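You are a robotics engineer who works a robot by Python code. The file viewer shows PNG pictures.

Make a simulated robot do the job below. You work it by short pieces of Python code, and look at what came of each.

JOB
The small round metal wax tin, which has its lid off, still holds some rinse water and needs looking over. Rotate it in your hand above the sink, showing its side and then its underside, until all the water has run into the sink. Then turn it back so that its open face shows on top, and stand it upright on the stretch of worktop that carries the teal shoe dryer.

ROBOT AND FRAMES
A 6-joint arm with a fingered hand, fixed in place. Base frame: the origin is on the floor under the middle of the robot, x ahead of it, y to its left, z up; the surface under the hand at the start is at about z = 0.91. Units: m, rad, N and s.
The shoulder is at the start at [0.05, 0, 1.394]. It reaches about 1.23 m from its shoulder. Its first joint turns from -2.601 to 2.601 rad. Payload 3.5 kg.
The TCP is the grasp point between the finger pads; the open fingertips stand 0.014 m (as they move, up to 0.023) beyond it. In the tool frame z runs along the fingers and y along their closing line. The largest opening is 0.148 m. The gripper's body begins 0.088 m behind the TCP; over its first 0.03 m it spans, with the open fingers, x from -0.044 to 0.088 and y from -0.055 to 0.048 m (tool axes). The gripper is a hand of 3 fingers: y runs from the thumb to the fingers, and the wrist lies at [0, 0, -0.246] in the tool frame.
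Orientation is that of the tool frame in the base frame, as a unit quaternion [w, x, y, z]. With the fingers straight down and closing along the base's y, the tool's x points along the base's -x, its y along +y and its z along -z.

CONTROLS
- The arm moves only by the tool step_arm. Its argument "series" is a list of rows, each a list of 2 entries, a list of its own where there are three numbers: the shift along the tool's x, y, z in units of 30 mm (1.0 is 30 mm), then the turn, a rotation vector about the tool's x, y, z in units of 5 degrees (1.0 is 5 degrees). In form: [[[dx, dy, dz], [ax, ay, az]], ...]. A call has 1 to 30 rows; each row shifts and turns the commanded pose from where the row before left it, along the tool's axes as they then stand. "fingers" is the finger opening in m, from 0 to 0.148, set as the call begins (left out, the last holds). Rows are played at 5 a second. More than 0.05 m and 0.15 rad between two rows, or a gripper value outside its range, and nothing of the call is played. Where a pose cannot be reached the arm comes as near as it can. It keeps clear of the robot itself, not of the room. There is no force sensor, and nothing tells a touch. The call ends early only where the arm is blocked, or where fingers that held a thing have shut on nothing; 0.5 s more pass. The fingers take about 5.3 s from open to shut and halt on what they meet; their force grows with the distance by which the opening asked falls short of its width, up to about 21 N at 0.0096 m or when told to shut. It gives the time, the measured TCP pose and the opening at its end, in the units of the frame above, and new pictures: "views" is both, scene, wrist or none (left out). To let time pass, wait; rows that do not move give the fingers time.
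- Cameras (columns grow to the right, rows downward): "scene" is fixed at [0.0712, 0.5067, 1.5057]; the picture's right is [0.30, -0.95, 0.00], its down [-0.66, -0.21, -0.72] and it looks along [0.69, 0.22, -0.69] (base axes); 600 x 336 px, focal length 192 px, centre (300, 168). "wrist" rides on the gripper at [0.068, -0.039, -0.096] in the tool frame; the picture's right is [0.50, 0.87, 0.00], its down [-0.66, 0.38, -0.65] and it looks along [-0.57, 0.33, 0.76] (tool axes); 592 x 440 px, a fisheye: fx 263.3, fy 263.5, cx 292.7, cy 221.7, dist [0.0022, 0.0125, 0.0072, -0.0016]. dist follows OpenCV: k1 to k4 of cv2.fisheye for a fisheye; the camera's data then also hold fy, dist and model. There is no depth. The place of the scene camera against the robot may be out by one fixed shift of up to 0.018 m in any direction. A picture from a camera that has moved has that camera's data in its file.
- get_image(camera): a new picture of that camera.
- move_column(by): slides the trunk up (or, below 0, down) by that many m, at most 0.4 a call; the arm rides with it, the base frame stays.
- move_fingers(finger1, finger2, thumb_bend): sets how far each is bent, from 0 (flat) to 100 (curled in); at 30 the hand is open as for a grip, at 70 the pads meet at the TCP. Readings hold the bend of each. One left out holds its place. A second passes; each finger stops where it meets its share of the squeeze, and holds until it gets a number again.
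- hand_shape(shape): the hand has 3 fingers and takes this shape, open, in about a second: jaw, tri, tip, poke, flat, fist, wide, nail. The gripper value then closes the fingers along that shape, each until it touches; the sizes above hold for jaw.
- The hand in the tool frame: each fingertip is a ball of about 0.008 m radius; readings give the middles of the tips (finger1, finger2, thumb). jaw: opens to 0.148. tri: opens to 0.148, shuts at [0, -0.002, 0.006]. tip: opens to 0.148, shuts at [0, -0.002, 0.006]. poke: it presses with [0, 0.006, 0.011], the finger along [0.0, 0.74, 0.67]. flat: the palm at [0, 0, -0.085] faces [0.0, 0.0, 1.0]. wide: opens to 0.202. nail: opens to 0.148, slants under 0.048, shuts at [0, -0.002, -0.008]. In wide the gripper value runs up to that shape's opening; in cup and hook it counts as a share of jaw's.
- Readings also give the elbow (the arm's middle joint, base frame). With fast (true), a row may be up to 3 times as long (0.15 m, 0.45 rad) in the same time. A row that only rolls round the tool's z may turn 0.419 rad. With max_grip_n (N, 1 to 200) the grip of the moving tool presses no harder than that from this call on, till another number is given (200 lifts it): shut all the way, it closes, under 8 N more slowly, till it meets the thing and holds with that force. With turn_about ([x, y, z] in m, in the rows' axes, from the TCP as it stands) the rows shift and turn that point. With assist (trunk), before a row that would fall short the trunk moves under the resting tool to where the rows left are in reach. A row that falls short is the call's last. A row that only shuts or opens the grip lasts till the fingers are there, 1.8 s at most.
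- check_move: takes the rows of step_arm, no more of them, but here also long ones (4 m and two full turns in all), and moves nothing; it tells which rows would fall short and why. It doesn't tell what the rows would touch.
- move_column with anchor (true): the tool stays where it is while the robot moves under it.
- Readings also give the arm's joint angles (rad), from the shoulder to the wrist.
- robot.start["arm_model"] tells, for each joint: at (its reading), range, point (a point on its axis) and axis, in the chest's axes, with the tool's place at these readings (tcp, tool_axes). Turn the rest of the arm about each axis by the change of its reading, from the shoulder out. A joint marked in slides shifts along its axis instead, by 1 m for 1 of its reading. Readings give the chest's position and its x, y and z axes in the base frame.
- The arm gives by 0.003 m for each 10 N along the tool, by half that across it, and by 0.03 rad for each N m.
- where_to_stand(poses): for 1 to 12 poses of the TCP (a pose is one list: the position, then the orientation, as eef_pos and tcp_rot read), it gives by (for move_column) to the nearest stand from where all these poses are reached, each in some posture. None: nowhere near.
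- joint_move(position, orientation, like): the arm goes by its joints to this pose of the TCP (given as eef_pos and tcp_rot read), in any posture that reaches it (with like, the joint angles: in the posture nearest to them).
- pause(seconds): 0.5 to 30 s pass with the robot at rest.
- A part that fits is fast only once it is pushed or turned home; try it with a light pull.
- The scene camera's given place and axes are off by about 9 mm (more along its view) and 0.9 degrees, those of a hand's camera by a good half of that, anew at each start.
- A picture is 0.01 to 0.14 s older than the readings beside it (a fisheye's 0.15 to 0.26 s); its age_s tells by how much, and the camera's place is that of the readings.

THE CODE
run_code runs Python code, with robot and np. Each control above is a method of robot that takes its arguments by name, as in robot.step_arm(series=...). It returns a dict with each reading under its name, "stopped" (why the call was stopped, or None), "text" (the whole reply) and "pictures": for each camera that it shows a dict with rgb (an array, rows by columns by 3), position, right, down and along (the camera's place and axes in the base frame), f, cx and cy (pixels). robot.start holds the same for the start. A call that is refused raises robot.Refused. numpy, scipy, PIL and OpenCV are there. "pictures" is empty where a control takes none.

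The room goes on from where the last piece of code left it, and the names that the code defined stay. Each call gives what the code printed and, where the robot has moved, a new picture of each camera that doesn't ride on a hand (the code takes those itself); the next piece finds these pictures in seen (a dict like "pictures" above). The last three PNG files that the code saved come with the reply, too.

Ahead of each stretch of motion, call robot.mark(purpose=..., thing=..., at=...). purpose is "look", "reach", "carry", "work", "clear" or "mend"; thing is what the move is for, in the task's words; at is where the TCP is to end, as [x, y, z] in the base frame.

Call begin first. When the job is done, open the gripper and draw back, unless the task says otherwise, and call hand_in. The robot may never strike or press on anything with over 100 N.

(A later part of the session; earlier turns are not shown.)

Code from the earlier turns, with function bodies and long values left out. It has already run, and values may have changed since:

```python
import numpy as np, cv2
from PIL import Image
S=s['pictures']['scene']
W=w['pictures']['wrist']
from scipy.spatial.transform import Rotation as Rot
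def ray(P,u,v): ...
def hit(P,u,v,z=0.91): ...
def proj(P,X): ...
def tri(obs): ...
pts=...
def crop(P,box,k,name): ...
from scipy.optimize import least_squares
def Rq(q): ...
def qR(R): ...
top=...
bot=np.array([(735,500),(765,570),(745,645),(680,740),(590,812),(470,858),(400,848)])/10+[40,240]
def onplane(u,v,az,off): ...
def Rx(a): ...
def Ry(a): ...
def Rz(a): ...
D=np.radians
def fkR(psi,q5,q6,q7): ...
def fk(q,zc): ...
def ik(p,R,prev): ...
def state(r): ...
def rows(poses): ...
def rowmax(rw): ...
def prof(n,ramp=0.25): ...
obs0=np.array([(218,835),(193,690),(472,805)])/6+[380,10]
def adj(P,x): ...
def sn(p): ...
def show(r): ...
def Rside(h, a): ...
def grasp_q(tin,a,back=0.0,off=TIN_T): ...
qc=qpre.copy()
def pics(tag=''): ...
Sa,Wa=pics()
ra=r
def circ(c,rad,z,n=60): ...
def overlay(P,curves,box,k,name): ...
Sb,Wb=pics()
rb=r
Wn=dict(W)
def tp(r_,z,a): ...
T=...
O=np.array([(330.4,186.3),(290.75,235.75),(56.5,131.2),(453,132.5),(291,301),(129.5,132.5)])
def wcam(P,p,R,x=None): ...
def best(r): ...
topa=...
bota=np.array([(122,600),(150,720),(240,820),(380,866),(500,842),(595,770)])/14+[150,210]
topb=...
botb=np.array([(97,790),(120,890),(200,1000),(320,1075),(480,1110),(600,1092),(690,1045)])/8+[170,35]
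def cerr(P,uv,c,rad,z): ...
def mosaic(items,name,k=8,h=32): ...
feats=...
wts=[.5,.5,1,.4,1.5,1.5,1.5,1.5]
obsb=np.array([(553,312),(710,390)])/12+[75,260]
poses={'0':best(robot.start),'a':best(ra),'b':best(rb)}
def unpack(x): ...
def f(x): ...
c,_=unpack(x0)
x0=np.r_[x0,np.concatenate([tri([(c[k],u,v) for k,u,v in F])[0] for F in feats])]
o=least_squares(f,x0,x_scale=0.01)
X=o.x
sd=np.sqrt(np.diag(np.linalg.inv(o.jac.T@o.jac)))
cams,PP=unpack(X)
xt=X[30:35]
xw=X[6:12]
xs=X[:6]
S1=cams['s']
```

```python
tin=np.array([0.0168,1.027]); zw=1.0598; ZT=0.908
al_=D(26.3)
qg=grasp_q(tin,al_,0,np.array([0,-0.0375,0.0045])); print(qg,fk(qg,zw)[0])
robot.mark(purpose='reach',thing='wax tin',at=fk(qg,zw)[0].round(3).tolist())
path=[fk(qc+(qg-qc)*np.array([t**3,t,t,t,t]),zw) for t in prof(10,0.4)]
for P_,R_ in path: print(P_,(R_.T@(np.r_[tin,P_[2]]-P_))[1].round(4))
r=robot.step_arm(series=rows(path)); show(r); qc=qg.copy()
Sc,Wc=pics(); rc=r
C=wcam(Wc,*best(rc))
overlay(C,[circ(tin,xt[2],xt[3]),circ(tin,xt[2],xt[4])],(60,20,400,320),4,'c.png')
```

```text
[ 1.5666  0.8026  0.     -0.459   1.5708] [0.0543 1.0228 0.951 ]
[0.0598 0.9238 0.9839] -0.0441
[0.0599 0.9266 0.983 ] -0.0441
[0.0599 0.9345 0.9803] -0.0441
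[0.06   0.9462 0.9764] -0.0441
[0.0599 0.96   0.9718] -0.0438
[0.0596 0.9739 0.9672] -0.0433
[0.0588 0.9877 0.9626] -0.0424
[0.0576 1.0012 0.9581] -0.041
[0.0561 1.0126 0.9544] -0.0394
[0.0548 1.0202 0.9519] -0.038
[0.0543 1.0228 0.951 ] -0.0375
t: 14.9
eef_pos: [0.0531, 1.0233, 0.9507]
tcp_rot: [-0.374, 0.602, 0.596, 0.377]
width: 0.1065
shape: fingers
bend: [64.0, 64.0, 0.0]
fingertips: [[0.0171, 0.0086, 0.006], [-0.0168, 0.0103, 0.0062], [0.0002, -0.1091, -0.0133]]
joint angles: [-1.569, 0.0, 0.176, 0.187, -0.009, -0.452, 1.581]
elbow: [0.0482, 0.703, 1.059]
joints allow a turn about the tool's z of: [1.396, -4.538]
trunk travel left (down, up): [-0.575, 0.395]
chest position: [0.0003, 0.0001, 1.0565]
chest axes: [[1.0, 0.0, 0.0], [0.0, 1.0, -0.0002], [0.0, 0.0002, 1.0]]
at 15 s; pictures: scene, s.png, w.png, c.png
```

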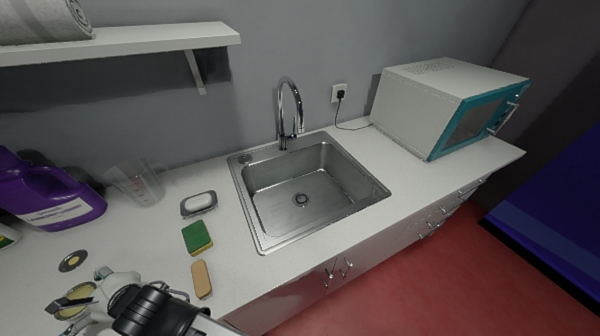

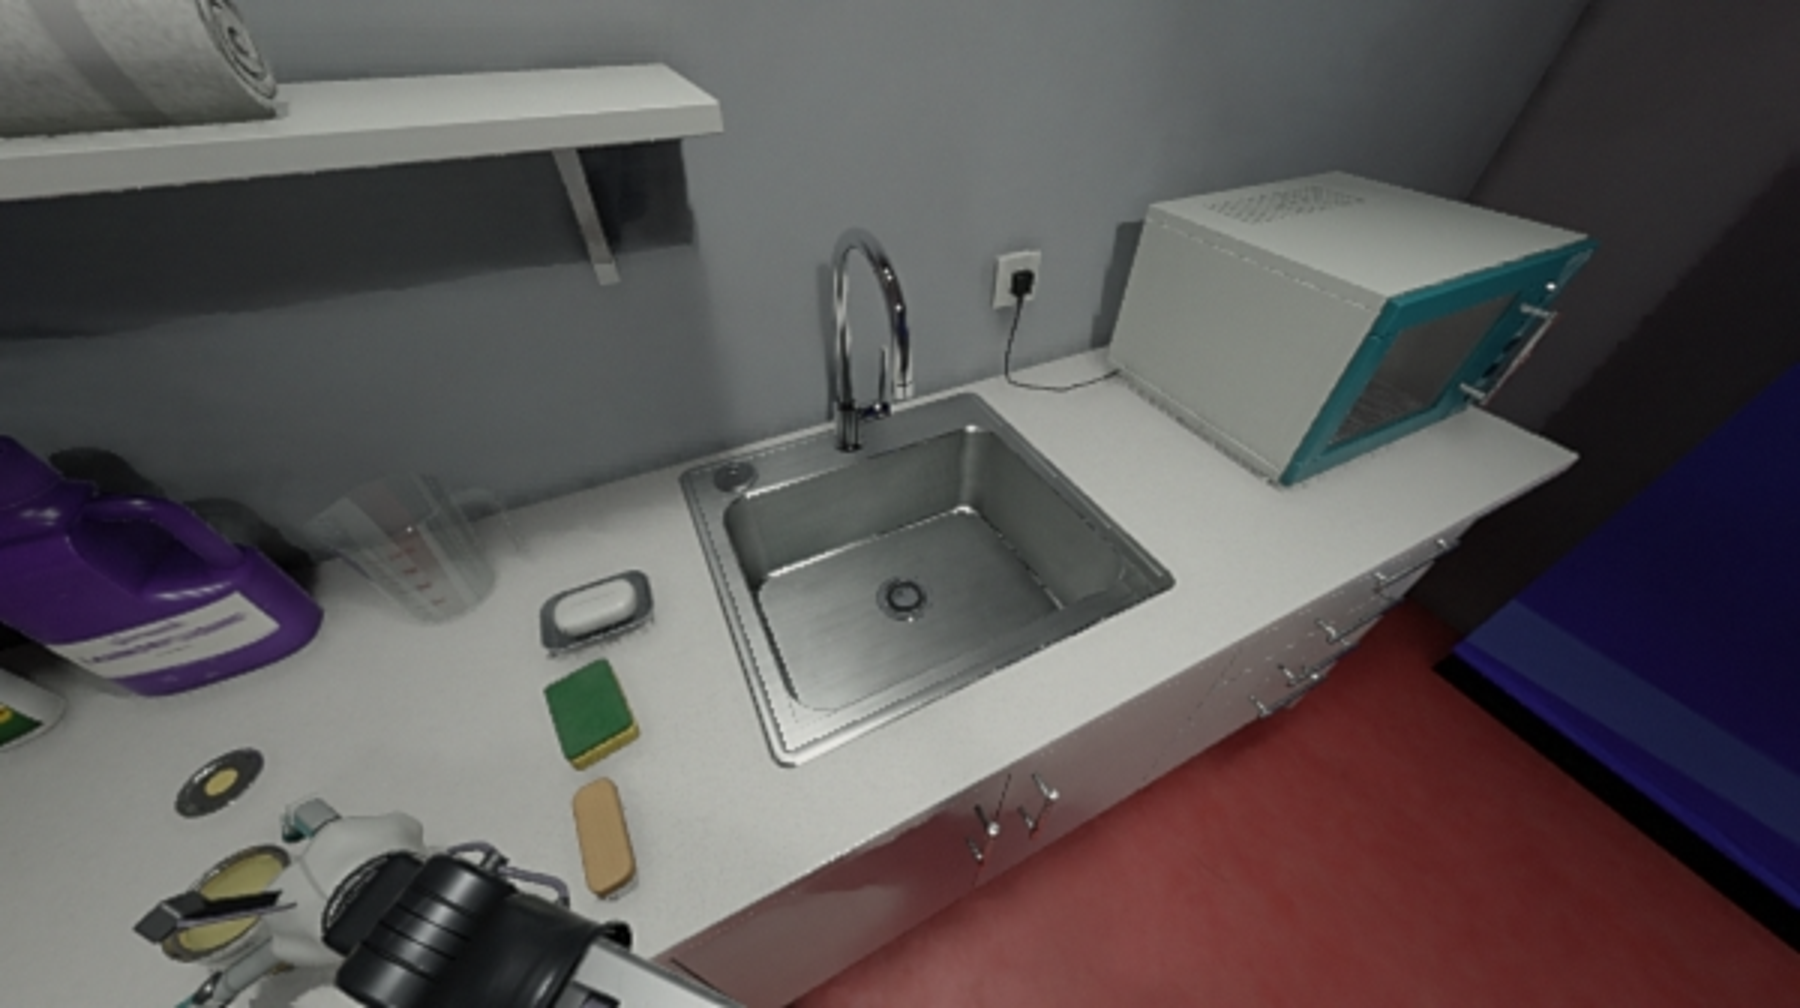

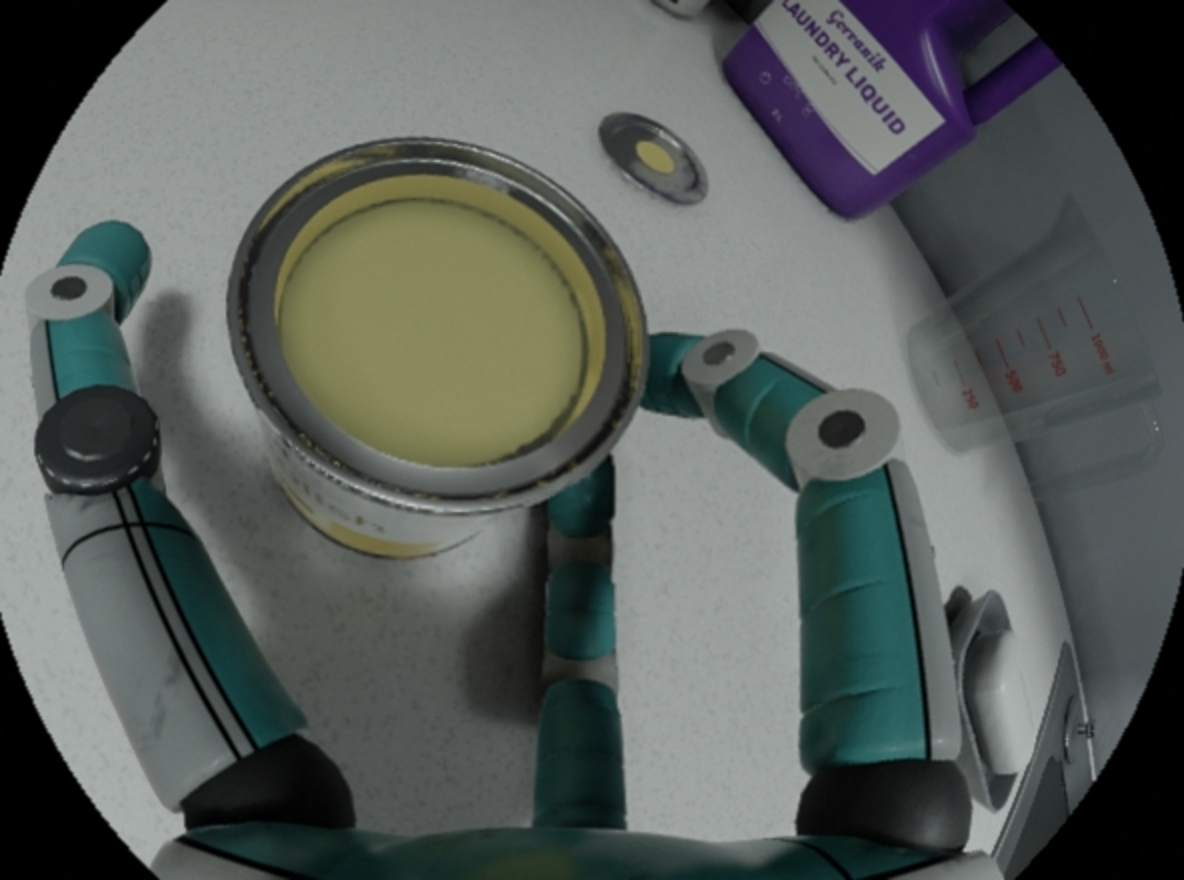

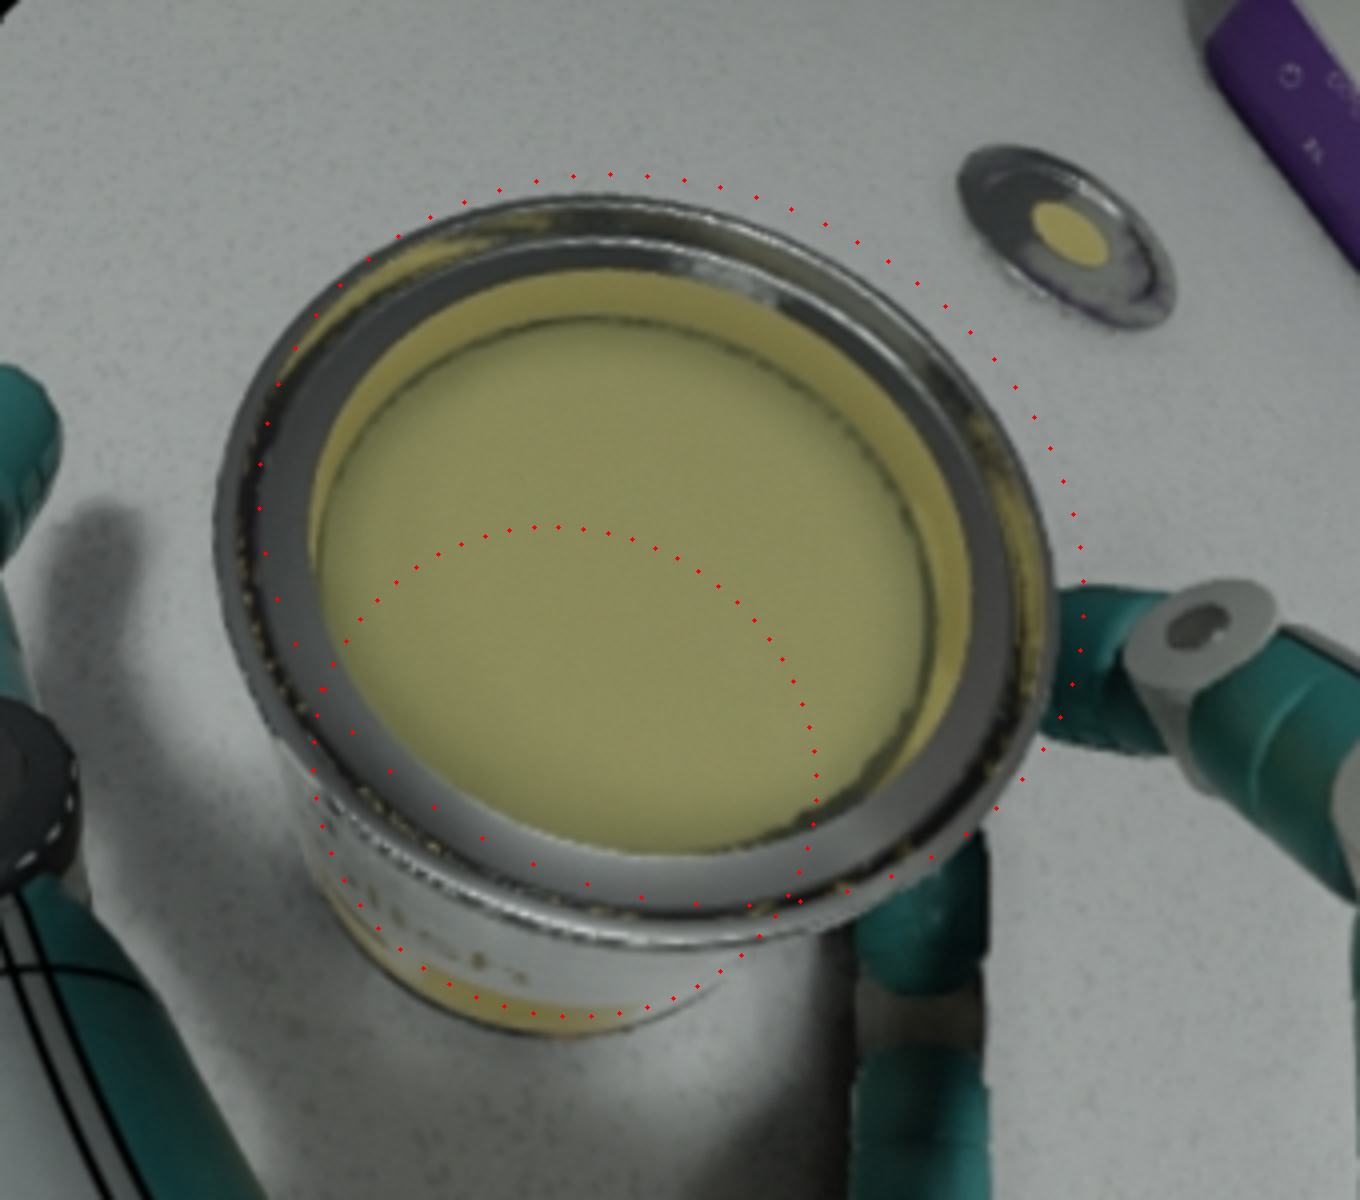

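```python
topc=np.array([(213,530),(240,395),(330,278),(450,213),(590,191),(740,213),(880,285),(990,395),(1050,530),(1057,650),(1020,775),(940,865),(810,933),(680,955),(520,935),(380,865),(275,740)])/4+[60,20]
botc=np.array([(325,905),(385,975),(470,1022),(560,1040),(640,1028),(720,982)])/4+[60,20]
pc,Rc=best(rc); print(pc,state(rc)[0])
for fix in (None,0.0375):
    f=lambda x:np.r_[cerr(C,topc,x,x[2],x[4]),cerr(C,botc,x,x[2],x[3]),(x[3]-0.908)/0.0005 if fix is None else (x[2]-fix)/0.00005]
    o=least_squares(f,[0.013,1.025,.0375,.908,.978],x_scale=0.01,diff_step=1e-4);print(o.x,o.fun.std(),o.x[:2]-pc[:2])
print(tri([(cams['a'],228.6,190.8),(cams['b'],304,76.3),(C,60+1070/4,20+234/4)]))
print(proj(C,X[35:].reshape(-1,3)[:4]), (945/2,121/2),(874/2,174/2),(1067/2,642/2),(60+1070/4,20+234/4))
print(pc+np.array(rc['fingertips'])@Rc.T)
```

```text
[0.053  1.0236 0.95  ] [0.0531 1.0233 0.9507]
[0.0148 1.0253 0.0395 0.908  0.9739] 0.8660172606201132 [-0.0381  0.0017]
[0.0148 1.0225 0.0375 0.9151 0.9777] 0.8660160024406208 [-0.0381 -0.0012]
(array([0.073 , 1.2094, 0.9072]), [np.float64(0.0002144062046155244), np.float64(0.0011536131697618942), np.float64(0.0013429846626670393)])
[[474.1835  60.9592]
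 [438.44    87.8451]
 [533.0412 320.7465]
 [329.1304  76.7951]] (472.5, 60.5) (437.0, 87.0) (533.5, 321.0) (327.5, 78.5)
[[ 0.0617  1.0364  0.9627]
 [ 0.0632  1.0218  0.9321]
 [-0.0562  1.0126  0.956 ]]
at 15 s; pictures: none, as the robot has not moved
```

```python
r=robot.move_fingers(thumb_bend=42); show(r)
Sd,Wd=pics(); rd=r
```

```text
t: 16.9
eef_pos: [0.0543, 1.0218, 0.9512]
tcp_rot: [-0.373, 0.601, 0.598, 0.378]
width: 0.0661
shape: fingers
bend: [62.0, 62.0, 42.0]
fingertips: [[0.0171, 0.0122, 0.0081], [-0.0171, 0.0155, 0.0074], [-0.0006, -0.0666, 0.0055]]
joint angles: [-1.567, 0.0, 0.176, 0.187, -0.01, -0.452, 1.58]
elbow: [0.0521, 0.7034, 1.059]
trunk travel left (down, up): [-0.575, 0.395]
chest position: [0.0003, 0.0, 1.0565]
chest axes: [[1.0, -0.0001, 0.0], [0.0001, 1.0, -0.0001], [0.0, 0.0001, 1.0]]
at 17 s; pictures: scene, s.png, w.png
```

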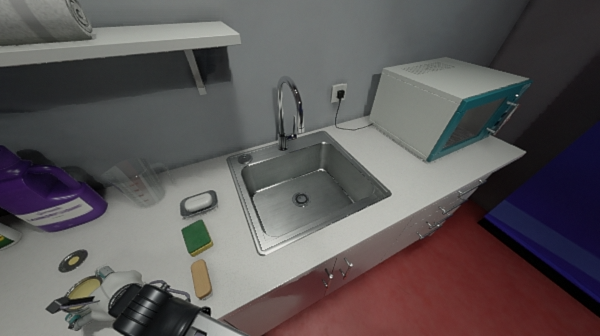

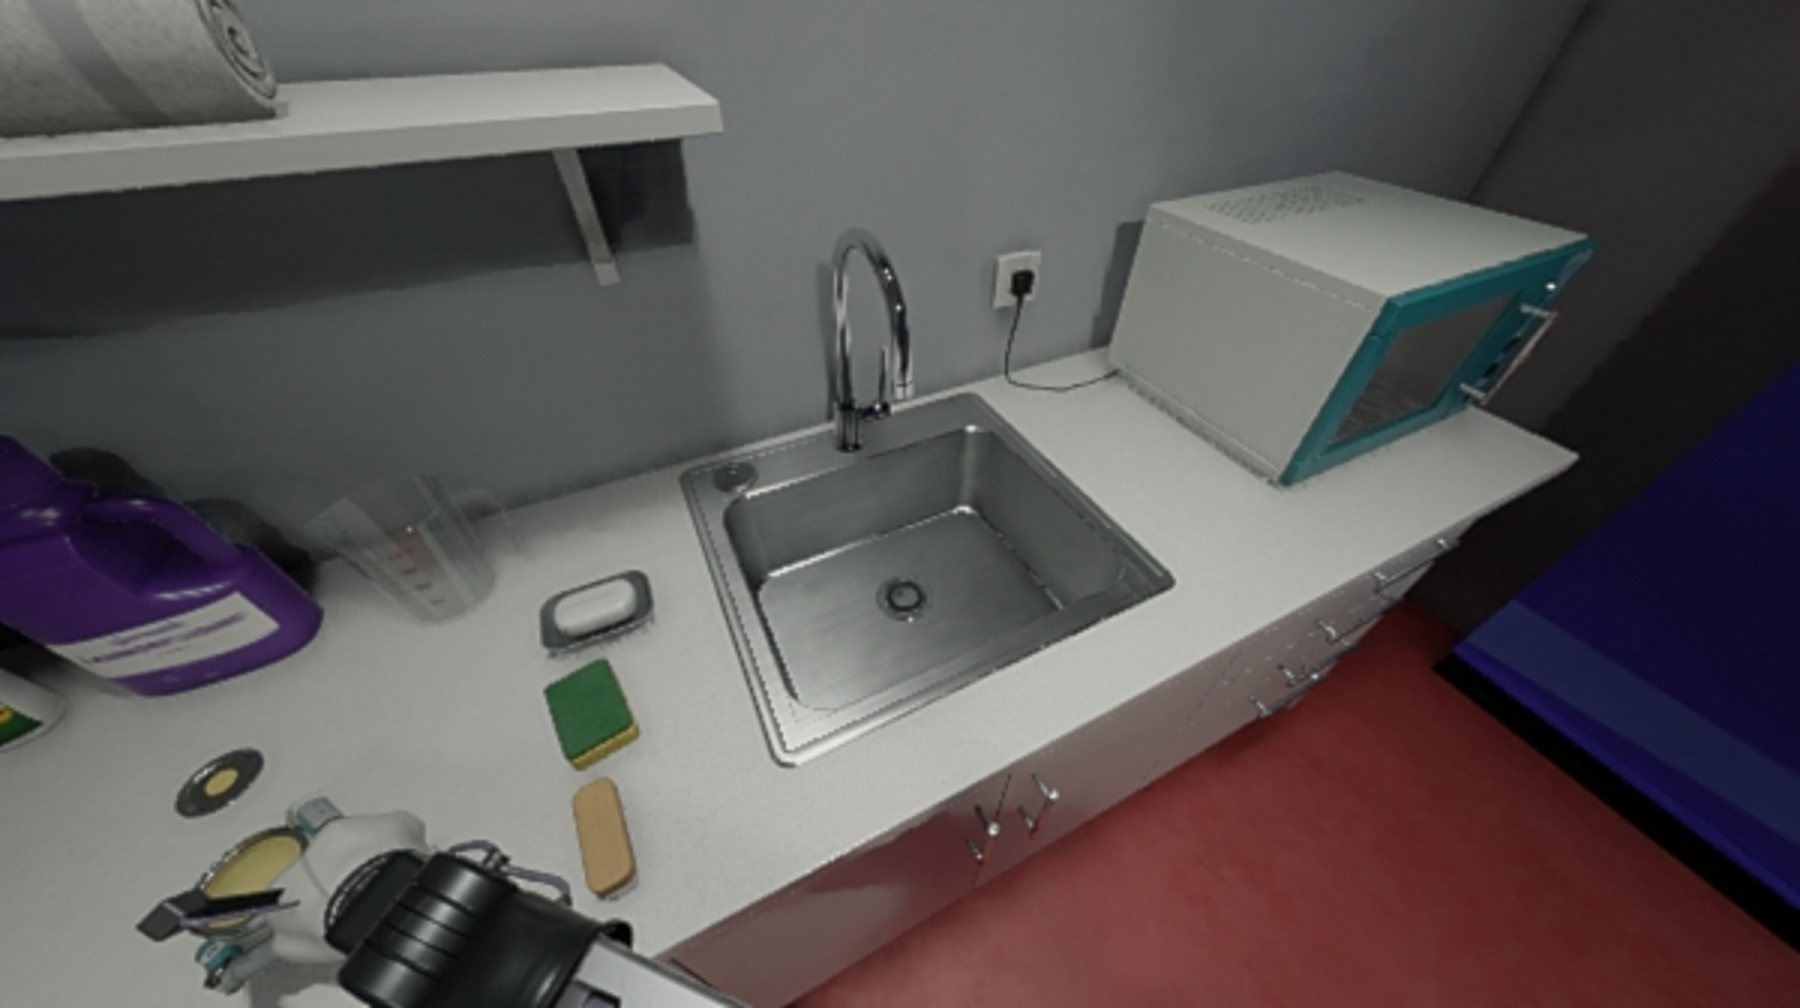

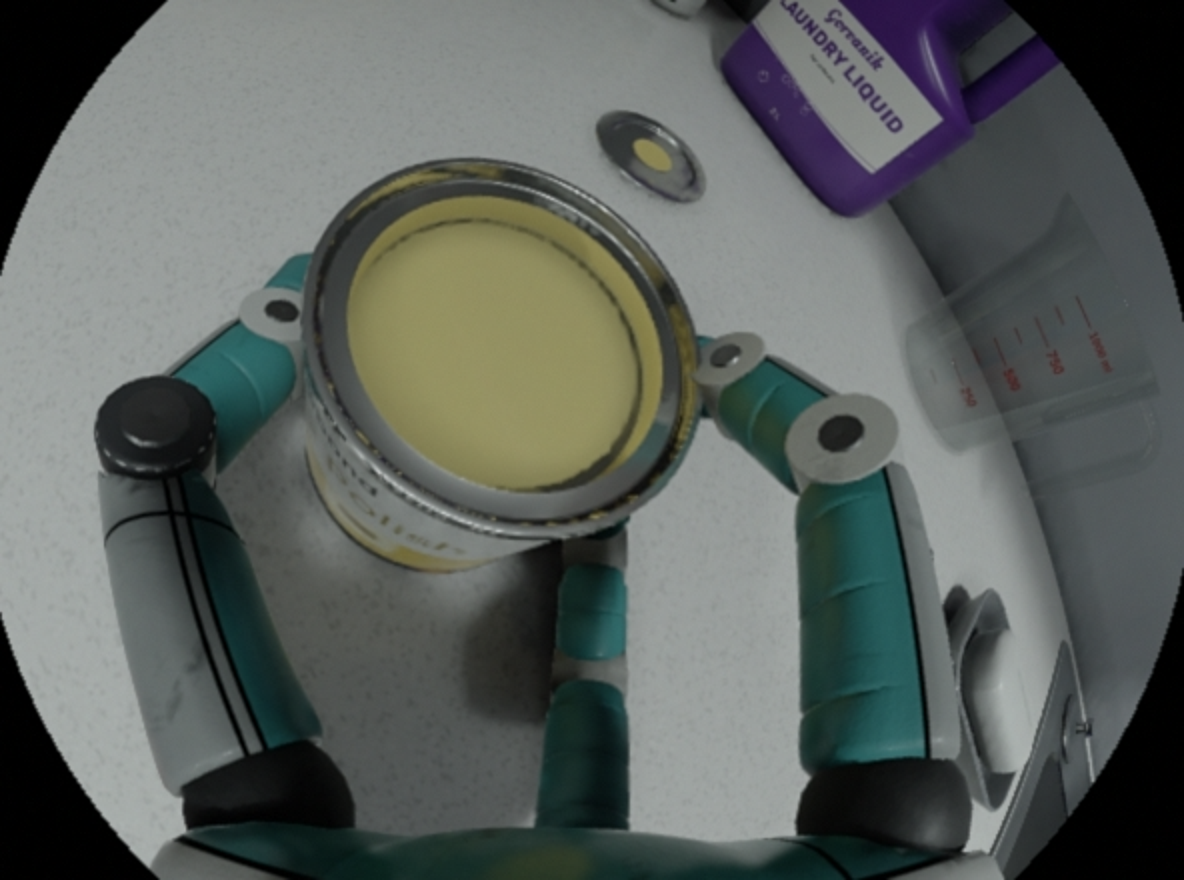

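```python
crop(Wd,(110,60,400,320),5,'c.png')
crop(Sd,(40,250,160,336),10,'c2.png')
def yellow_contour(P,seed):
    im=cv2.GaussianBlur(P['rgb'].astype(np.float32),(0,0),0.8)
    k=4; im=cv2.resize(im,None,fx=k,fy=k,interpolation=cv2.INTER_CUBIC)
    y=(im[...,0]+im[...,1])/2-im[...,2]
    ref=y[int(seed[1]*k),int(seed[0]*k)]
    m=(y>ref*0.55).astype(np.uint8)
    m=cv2.morphologyEx(m,cv2.MORPH_CLOSE,cv2.getStructuringElement(cv2.MORPH_ELLIPSE,(9,9)))
    n,lab=cv2.connectedComponents(m); m=(lab==lab[int(seed[1]*k),int(seed[0]*k)]).astype(np.uint8)
    c=max(cv2.findContours(m,cv2.RETR_EXTERNAL,cv2.CHAIN_APPROX_NONE)[0],key=len)
    h=cv2.convexHull(c); m2=np.zeros_like(m); cv2.fillPoly(m2,[h],1)
    c=max(cv2.findContours(m2,cv2.RETR_EXTERNAL,cv2.CHAIN_APPROX_NONE)[0],key=len)[:,0]
    return (c[::len(c)//24]+.5)/k
ya=yellow_contour(Wa,(181,241));yb=yellow_contour(Wb,(250,85));yc=yellow_contour(Wc,(215,165));yd=yellow_contour(Wd,(250,175))
f=lambda x:np.r_[cerr(cams['a'],ya,x,x[2],x[3]),cerr(cams['b'],yb,x,x[2],x[3]),np.array(cerr(C,yc,x,x[2],x[3]))]
o=least_squares(f,[0.015,1.025,.03,.972],x_scale=0.01,diff_step=1e-4);print(o.x,o.fun.std())
Cd=wcam(Wd,*best(rd))
for cam,y_ in((cams['a'],ya),(cams['b'],yb),(C,yc),(Cd,yd)):
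    oo=least_squares(lambda x:cerr(cam,y_,x,o.x[2],x[2]),[0.015,1.025,.972],x_scale=0.01,diff_step=1e-4);print(oo.x,oo.fun.std())
```

```text
[0.0149 1.0214 0.0287 0.9768] 1.380783076945482
[0.0151 1.026  0.9762] 0.08961804511717657
[0.0161 1.0189 0.979 ] 0.1819058739676521
[0.0146 1.0213 0.9763] 0.8243673856736358
[0.0286 1.0212 0.9771] 0.7775187023867337
at 17 s; pictures: c.png, c2.png
```

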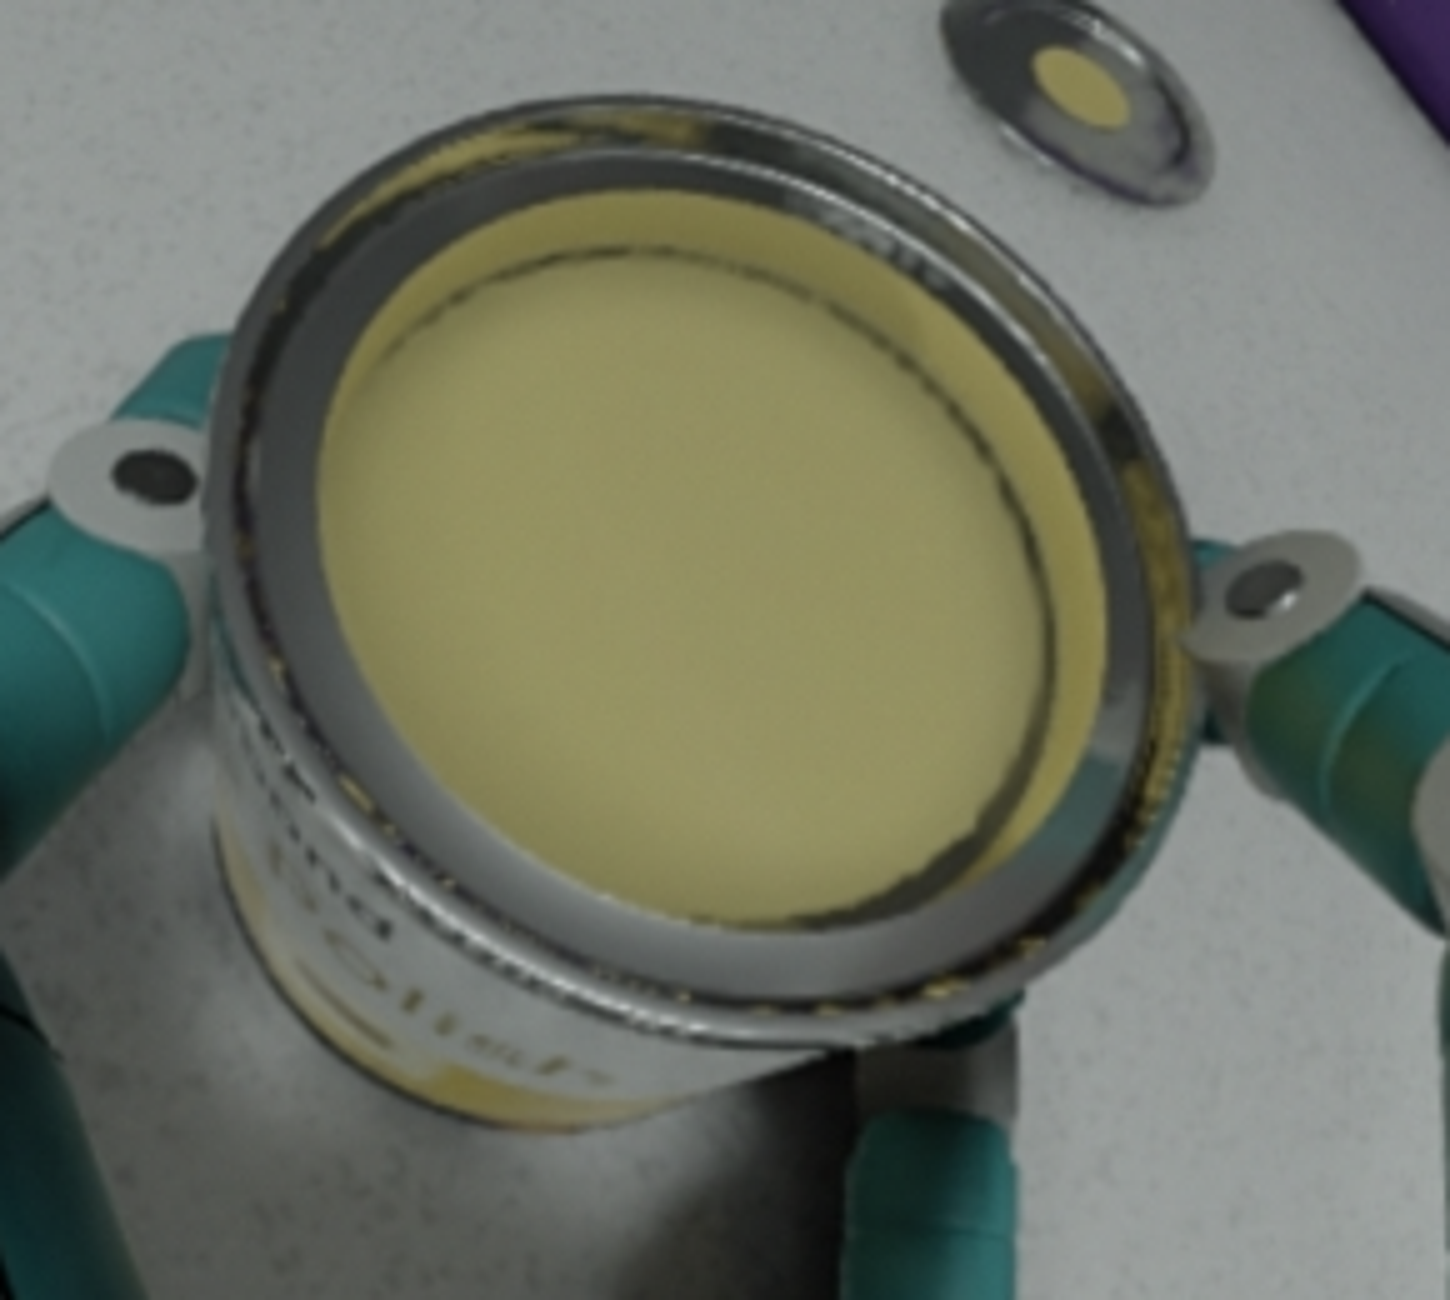

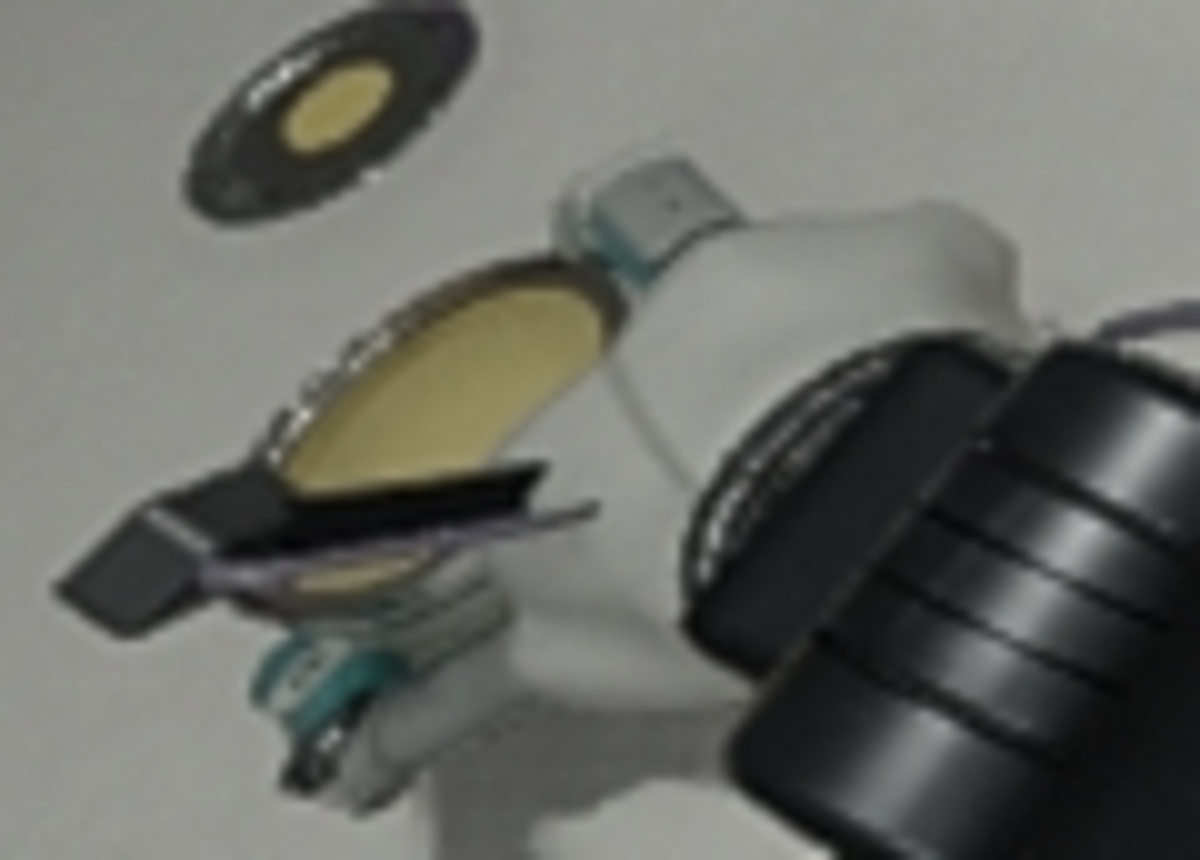

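```python
def circ3(c,n,rad,N=721):
    n=n/np.linalg.norm(n); a=np.cross([0,1,0.01],n); a/=np.linalg.norm(a); b=np.cross(n,a); t=np.linspace(0,2*np.pi,N)
    return c+rad*(np.outer(np.cos(t),a)+np.outer(np.sin(t),b))
def cerr3(P,uv,c,n,rad):
    Cc=proj(P,circ3(c,n,rad)); out=[]
    for u,v in uv:
        d=np.hypot(Cc[:,0]-u,Cc[:,1]-v); i=min(d.argmin(),719); t=Cc[i+1]-Cc[i]; t/=np.linalg.norm(t); out.append(t[0]*(v-Cc[i,1])-t[1]*(u-Cc[i,0]))
    return np.array(out)
topd=np.array([(203,490),(235,330),(340,198),(480,118),(630,92),(800,118),(950,198),(1080,318),(1170,470),(1200,620),(1185,780),(1120,900),(1025,988),(850,1048),(660,1042),(480,965),(340,850),(250,700)])/5+[110,60]
botd=np.array([(213,830),(245,925),(320,1030),(420,1100),(540,1135),(640,1120)])/5+[110,60]
def fit5(P,tp_,bt,y_):
    def f(x):
        n=np.array([x[3],x[4],1.]); n/=np.linalg.norm(n); c=x[:3]
        return np.r_[cerr3(P,tp_,c,n,.0375),cerr3(P,bt,c-.068*n,n,.0375),cerr3(P,y_,c-.0012*n,n,.0287)]
    o=least_squares(f,[0.02,1.022,.977,0.001,0.001],x_scale=0.01,diff_step=1e-3); return o.x[:3],np.degrees(o.x[3:]),o.fun.std()
print(fit5(C,topc,botc,yc)); print(fit5(Cd,topd,botd,yd))
pd_,Rd=best(rd); print(pd_,pd_+np.array(rd['fingertips'])@Rd.T)
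print([np.round(onplane(u,v,D(-90),o_),4) for u,v,o_ in[(281,311,.009),(152,421,.011)]])
```

```text
(array([0.0145, 1.0219, 0.9771]), array([-0.9984, -1.0918]), np.float64(1.2606738806733013))
(array([0.0289, 1.0221, 0.9775]), array([-0.5007, -0.9146]), np.float64(1.4430752557557633))
[0.0546 1.0229 0.9502] [[ 0.0669  1.0375  0.9621]
 [ 0.0702  1.0219  0.9316]
 [-0.0119  1.0281  0.9471]]
[array([ 0.0653, -0.0181]), array([ 0.0684, -0.0521])]
at 17 s; pictures: none, as the robot has not moved
```

```python
robot.mark(purpose='carry',thing='wax tin',at=[0.054,1.022,1.011])
r=robot.move_column(by=0.012); show(r)
Se,We=pics(); re_=r
ye=yellow_contour(We,(250,175))
def inhand(P,y_):
    cam=wcam(P,pd_,Rd)
    oo=least_squares(lambda x:cerr(cam,y_,x,.0287,x[2]),[0.028,1.021,.977],x_scale=0.01,diff_step=1e-4); return oo.x,oo.fun.std()
print(inhand(Wd,yd),inhand(We,ye))
crop(We,(110,60,400,320),5,'c.png')
```

```text
t: 18.2
eef_pos: [0.0531, 1.0237, 0.9628]
tcp_rot: [-0.372, 0.602, 0.598, 0.376]
width: 0.0652
shape: fingers
bend: [62.0, 62.0, 41.0]
fingertips: [[0.0173, 0.0109, 0.0077], [-0.0154, 0.0143, 0.006], [-0.0003, -0.0663, 0.0056]]
joint angles: [-1.567, 0.0, 0.176, 0.187, -0.009, -0.456, 1.578]
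elbow: [0.0508, 0.7012, 1.072]
trunk travel left (down, up): [-0.587, 0.383]
chest position: [0.0001, -0.0004, 1.0703]
chest axes: [[1.0, 0.0001, 0.0001], [-0.0001, 1.0, -0.0005], [-0.0001, 0.0005, 1.0]]
(array([0.0286, 1.0212, 0.9772]), np.float64(0.7775322793362708)) (array([0.0284, 1.0212, 0.977 ]), np.float64(0.7908655284452591))
at 19 s; pictures: scene, s.png, w.png, c.png
```

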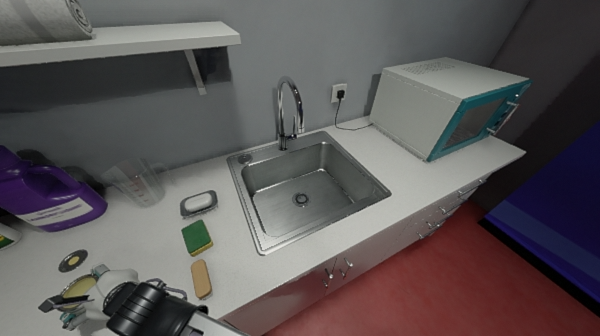

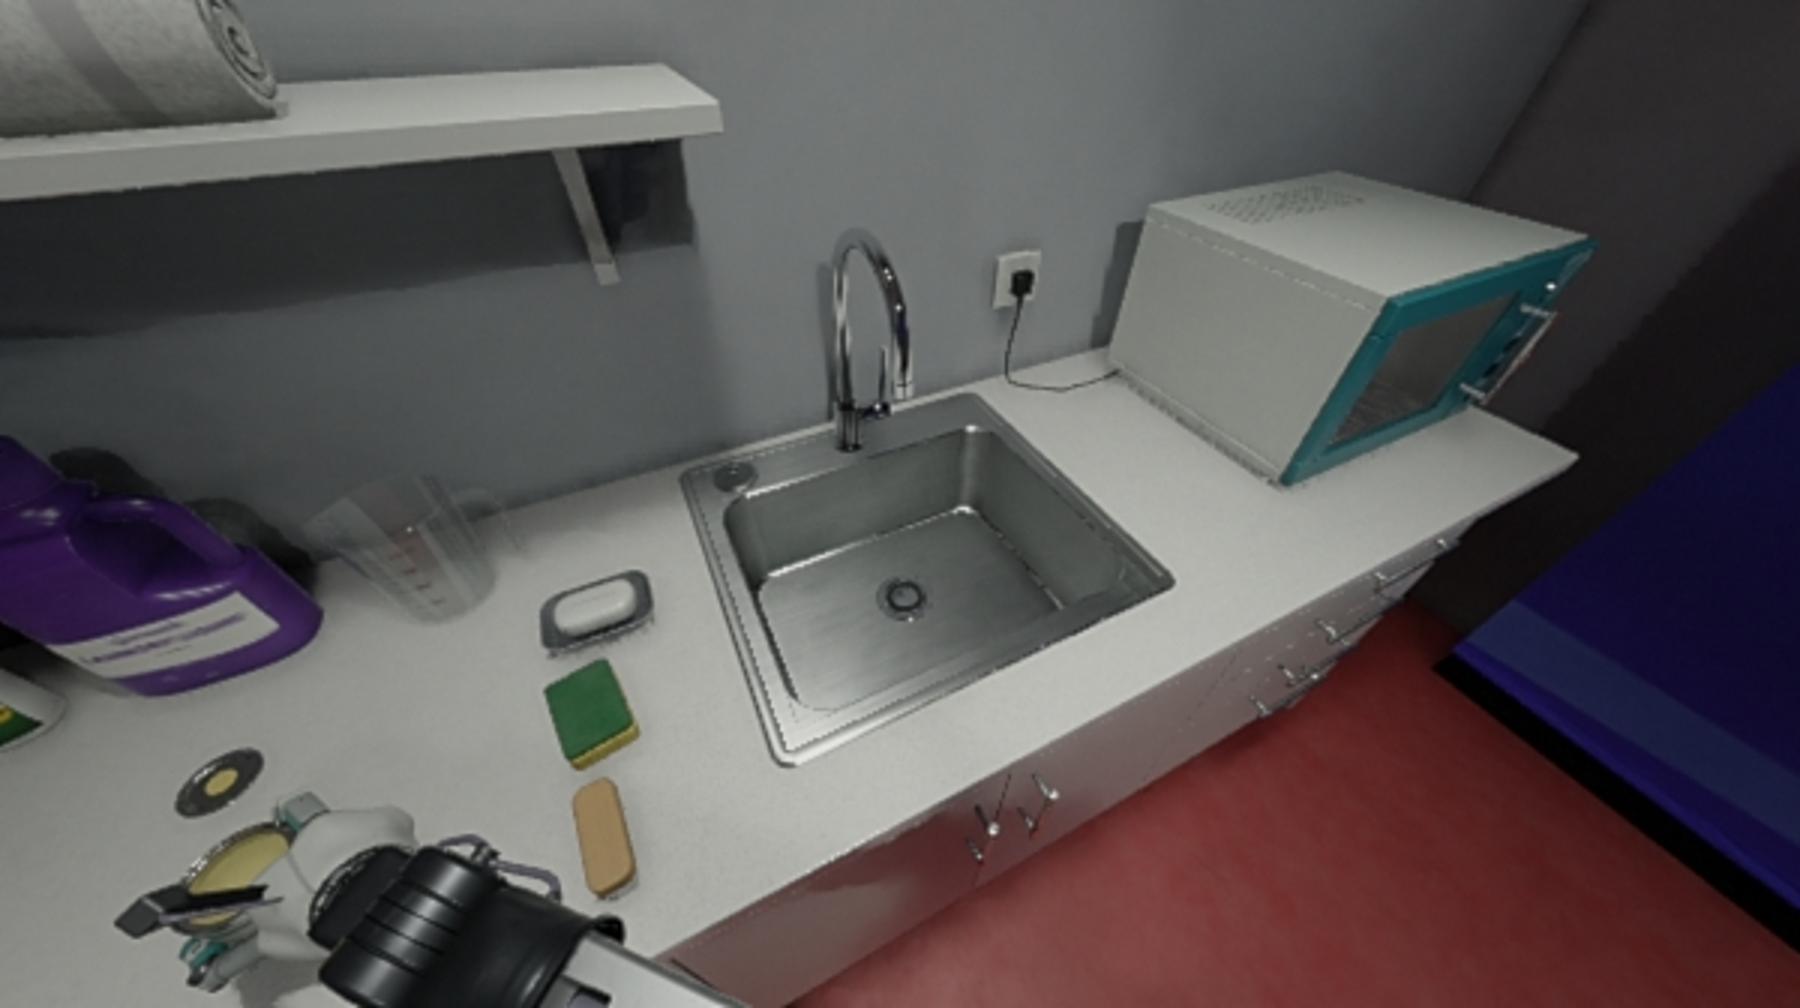

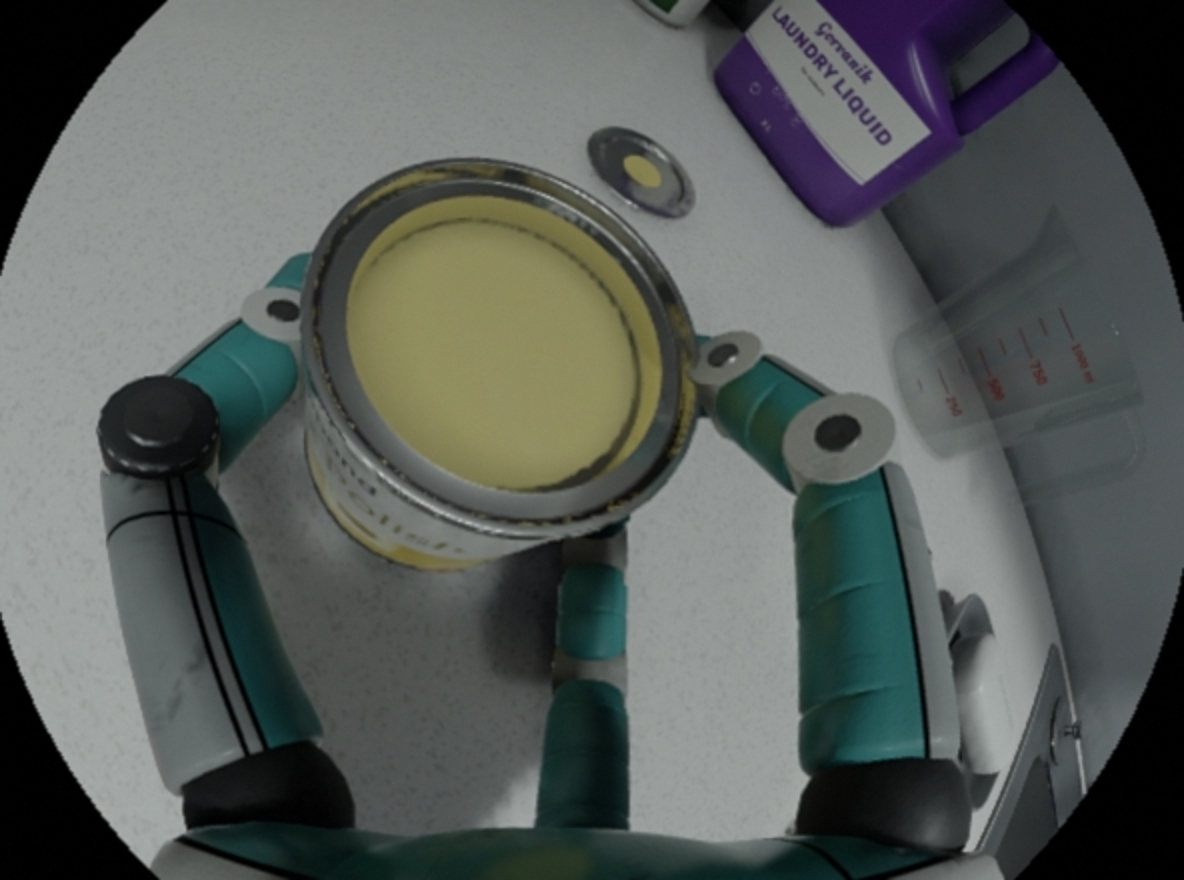

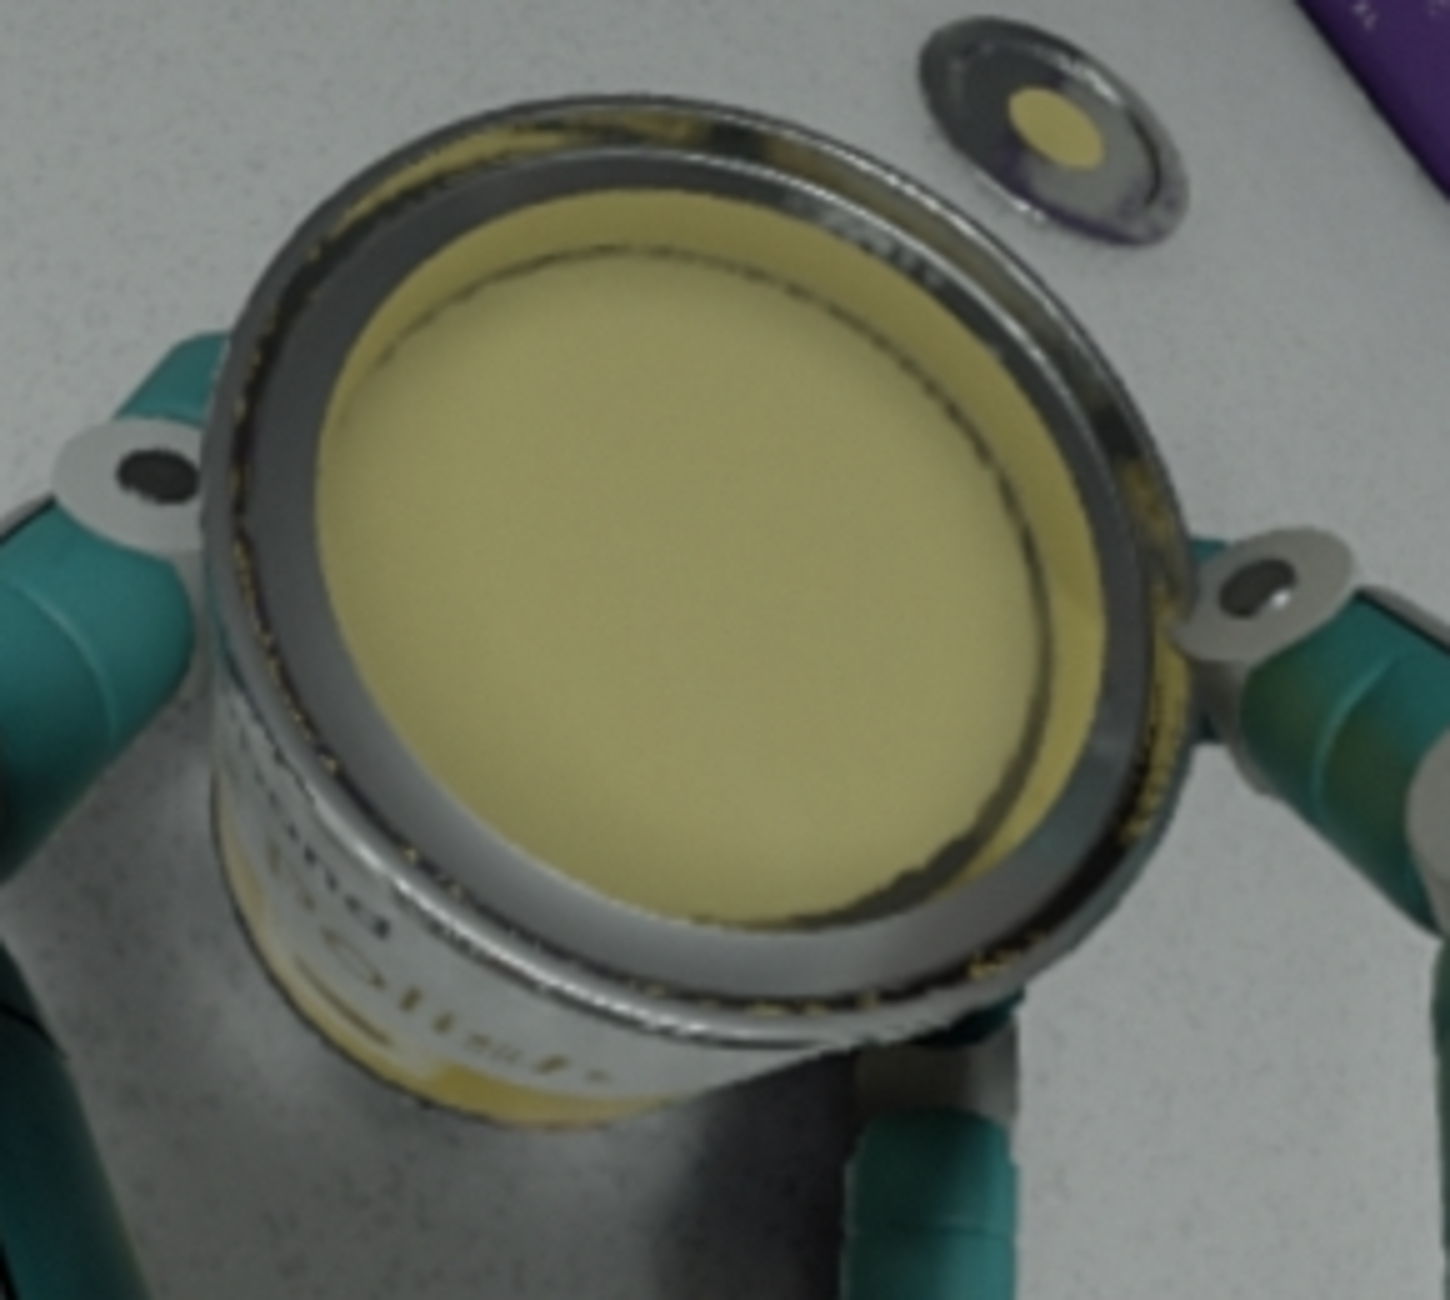

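```python
r=robot.move_column(by=0.048); show(r)
Sf,Wf=pics(); rf=r
yf=yellow_contour(Wf,(250,175)); print(inhand(Wf,yf))
crop(Wf,(110,60,400,320),5,'c.png')
for k in ('sinkFL','sinkFR','sinkBR','sinkBL','bowlFL','bowlFR','bowlBR','bowlBL','dryerFL','dryerBL','edge1','edge2','brush','sponge','soap'):
    u,v=pts[k]; print(k,hit(S1,u/3,v/3),sn(hit(S1,u/3,v/3)))
print('sponge top',tri([(S1,545/3,690/3),(cams['a'],492/2,692/2)]),'brush',tri([(S1,603/3,836/3),(cams['a'],436/2,762/2)]))
```

```text
t: 19.7
eef_pos: [0.0554, 1.0235, 1.0103]
tcp_rot: [-0.374, 0.603, 0.598, 0.373]
width: 0.0652
shape: fingers
bend: [62.0, 62.0, 41.0]
fingertips: [[0.0173, 0.0109, 0.0077], [-0.0154, 0.0143, 0.006], [-0.0003, -0.0663, 0.0056]]
joint angles: [-1.566, 0.0, 0.176, 0.187, 0.0, -0.457, 1.574]
elbow: [0.0502, 0.7025, 1.1224]
trunk travel left (down, up): [-0.635, 0.335]
chest position: [-0.0002, 0.0014, 1.1188]
chest axes: [[1.0, 0.0, 0.0], [0.0, 1.0, -0.0005], [0.0, 0.0005, 1.0]]
(array([0.0284, 1.0213, 0.977 ]), np.float64(0.8855277332845879))
sinkFL [0.2582 0.6946 0.91  ] [-0.3153  0.6706  0.91  ]
sinkFR [0.6289 0.3228 0.91  ] [0.2097 0.6751 0.91  ]
sinkBR [0.9843 0.6776 0.91  ] [0.2051 1.1772 0.91  ]
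sinkBL [0.6125 1.0538 0.91  ] [-0.3239  1.1751  0.91  ]
bowlFL [0.3058 0.7011 0.91  ] [-0.2867  0.7091  0.91  ]
bowlFR [0.6235 0.3594 0.91  ] [0.1798 0.6969 0.91  ]
bowlBR [0.8962 0.6425 0.91  ] [0.1684 1.0898 0.91  ]
bowlBL [0.5757 0.9639 0.91  ] [-0.2855  1.0859  0.91  ]
dryerFL [0.8732 0.167  0.91  ] [0.4919 0.7405 0.91  ]
dryerBL [1.1696 0.4427 0.91  ] [0.5025 1.1452 0.91  ]
edge1 [0.0444 0.7736 0.91  ] [-0.5214  0.5732  0.91  ]
edge2 [ 1.1016 -0.2882  0.91  ] [0.9769 0.585  0.91  ]
brush [0.1451 0.8178 0.91  ] [-0.4825  0.6761  0.91  ]
sponge [0.2393 0.9063 0.91  ] [-0.4798  0.8053  0.91  ]
soap [0.344  0.9896 0.91  ] [-0.466   0.9383  0.91  ]
sponge top (array([0.1866, 0.8859, 1.0168]), [np.float64(0.030087159575574545), np.float64(0.030087159575574552)]) brush (array([0.1473, 0.8143, 0.9284]), [np.float64(0.0009388292321604671), np.float64(0.0009388292321604708)])
at 20 s; pictures: scene, s.png, w.png, c.png
```

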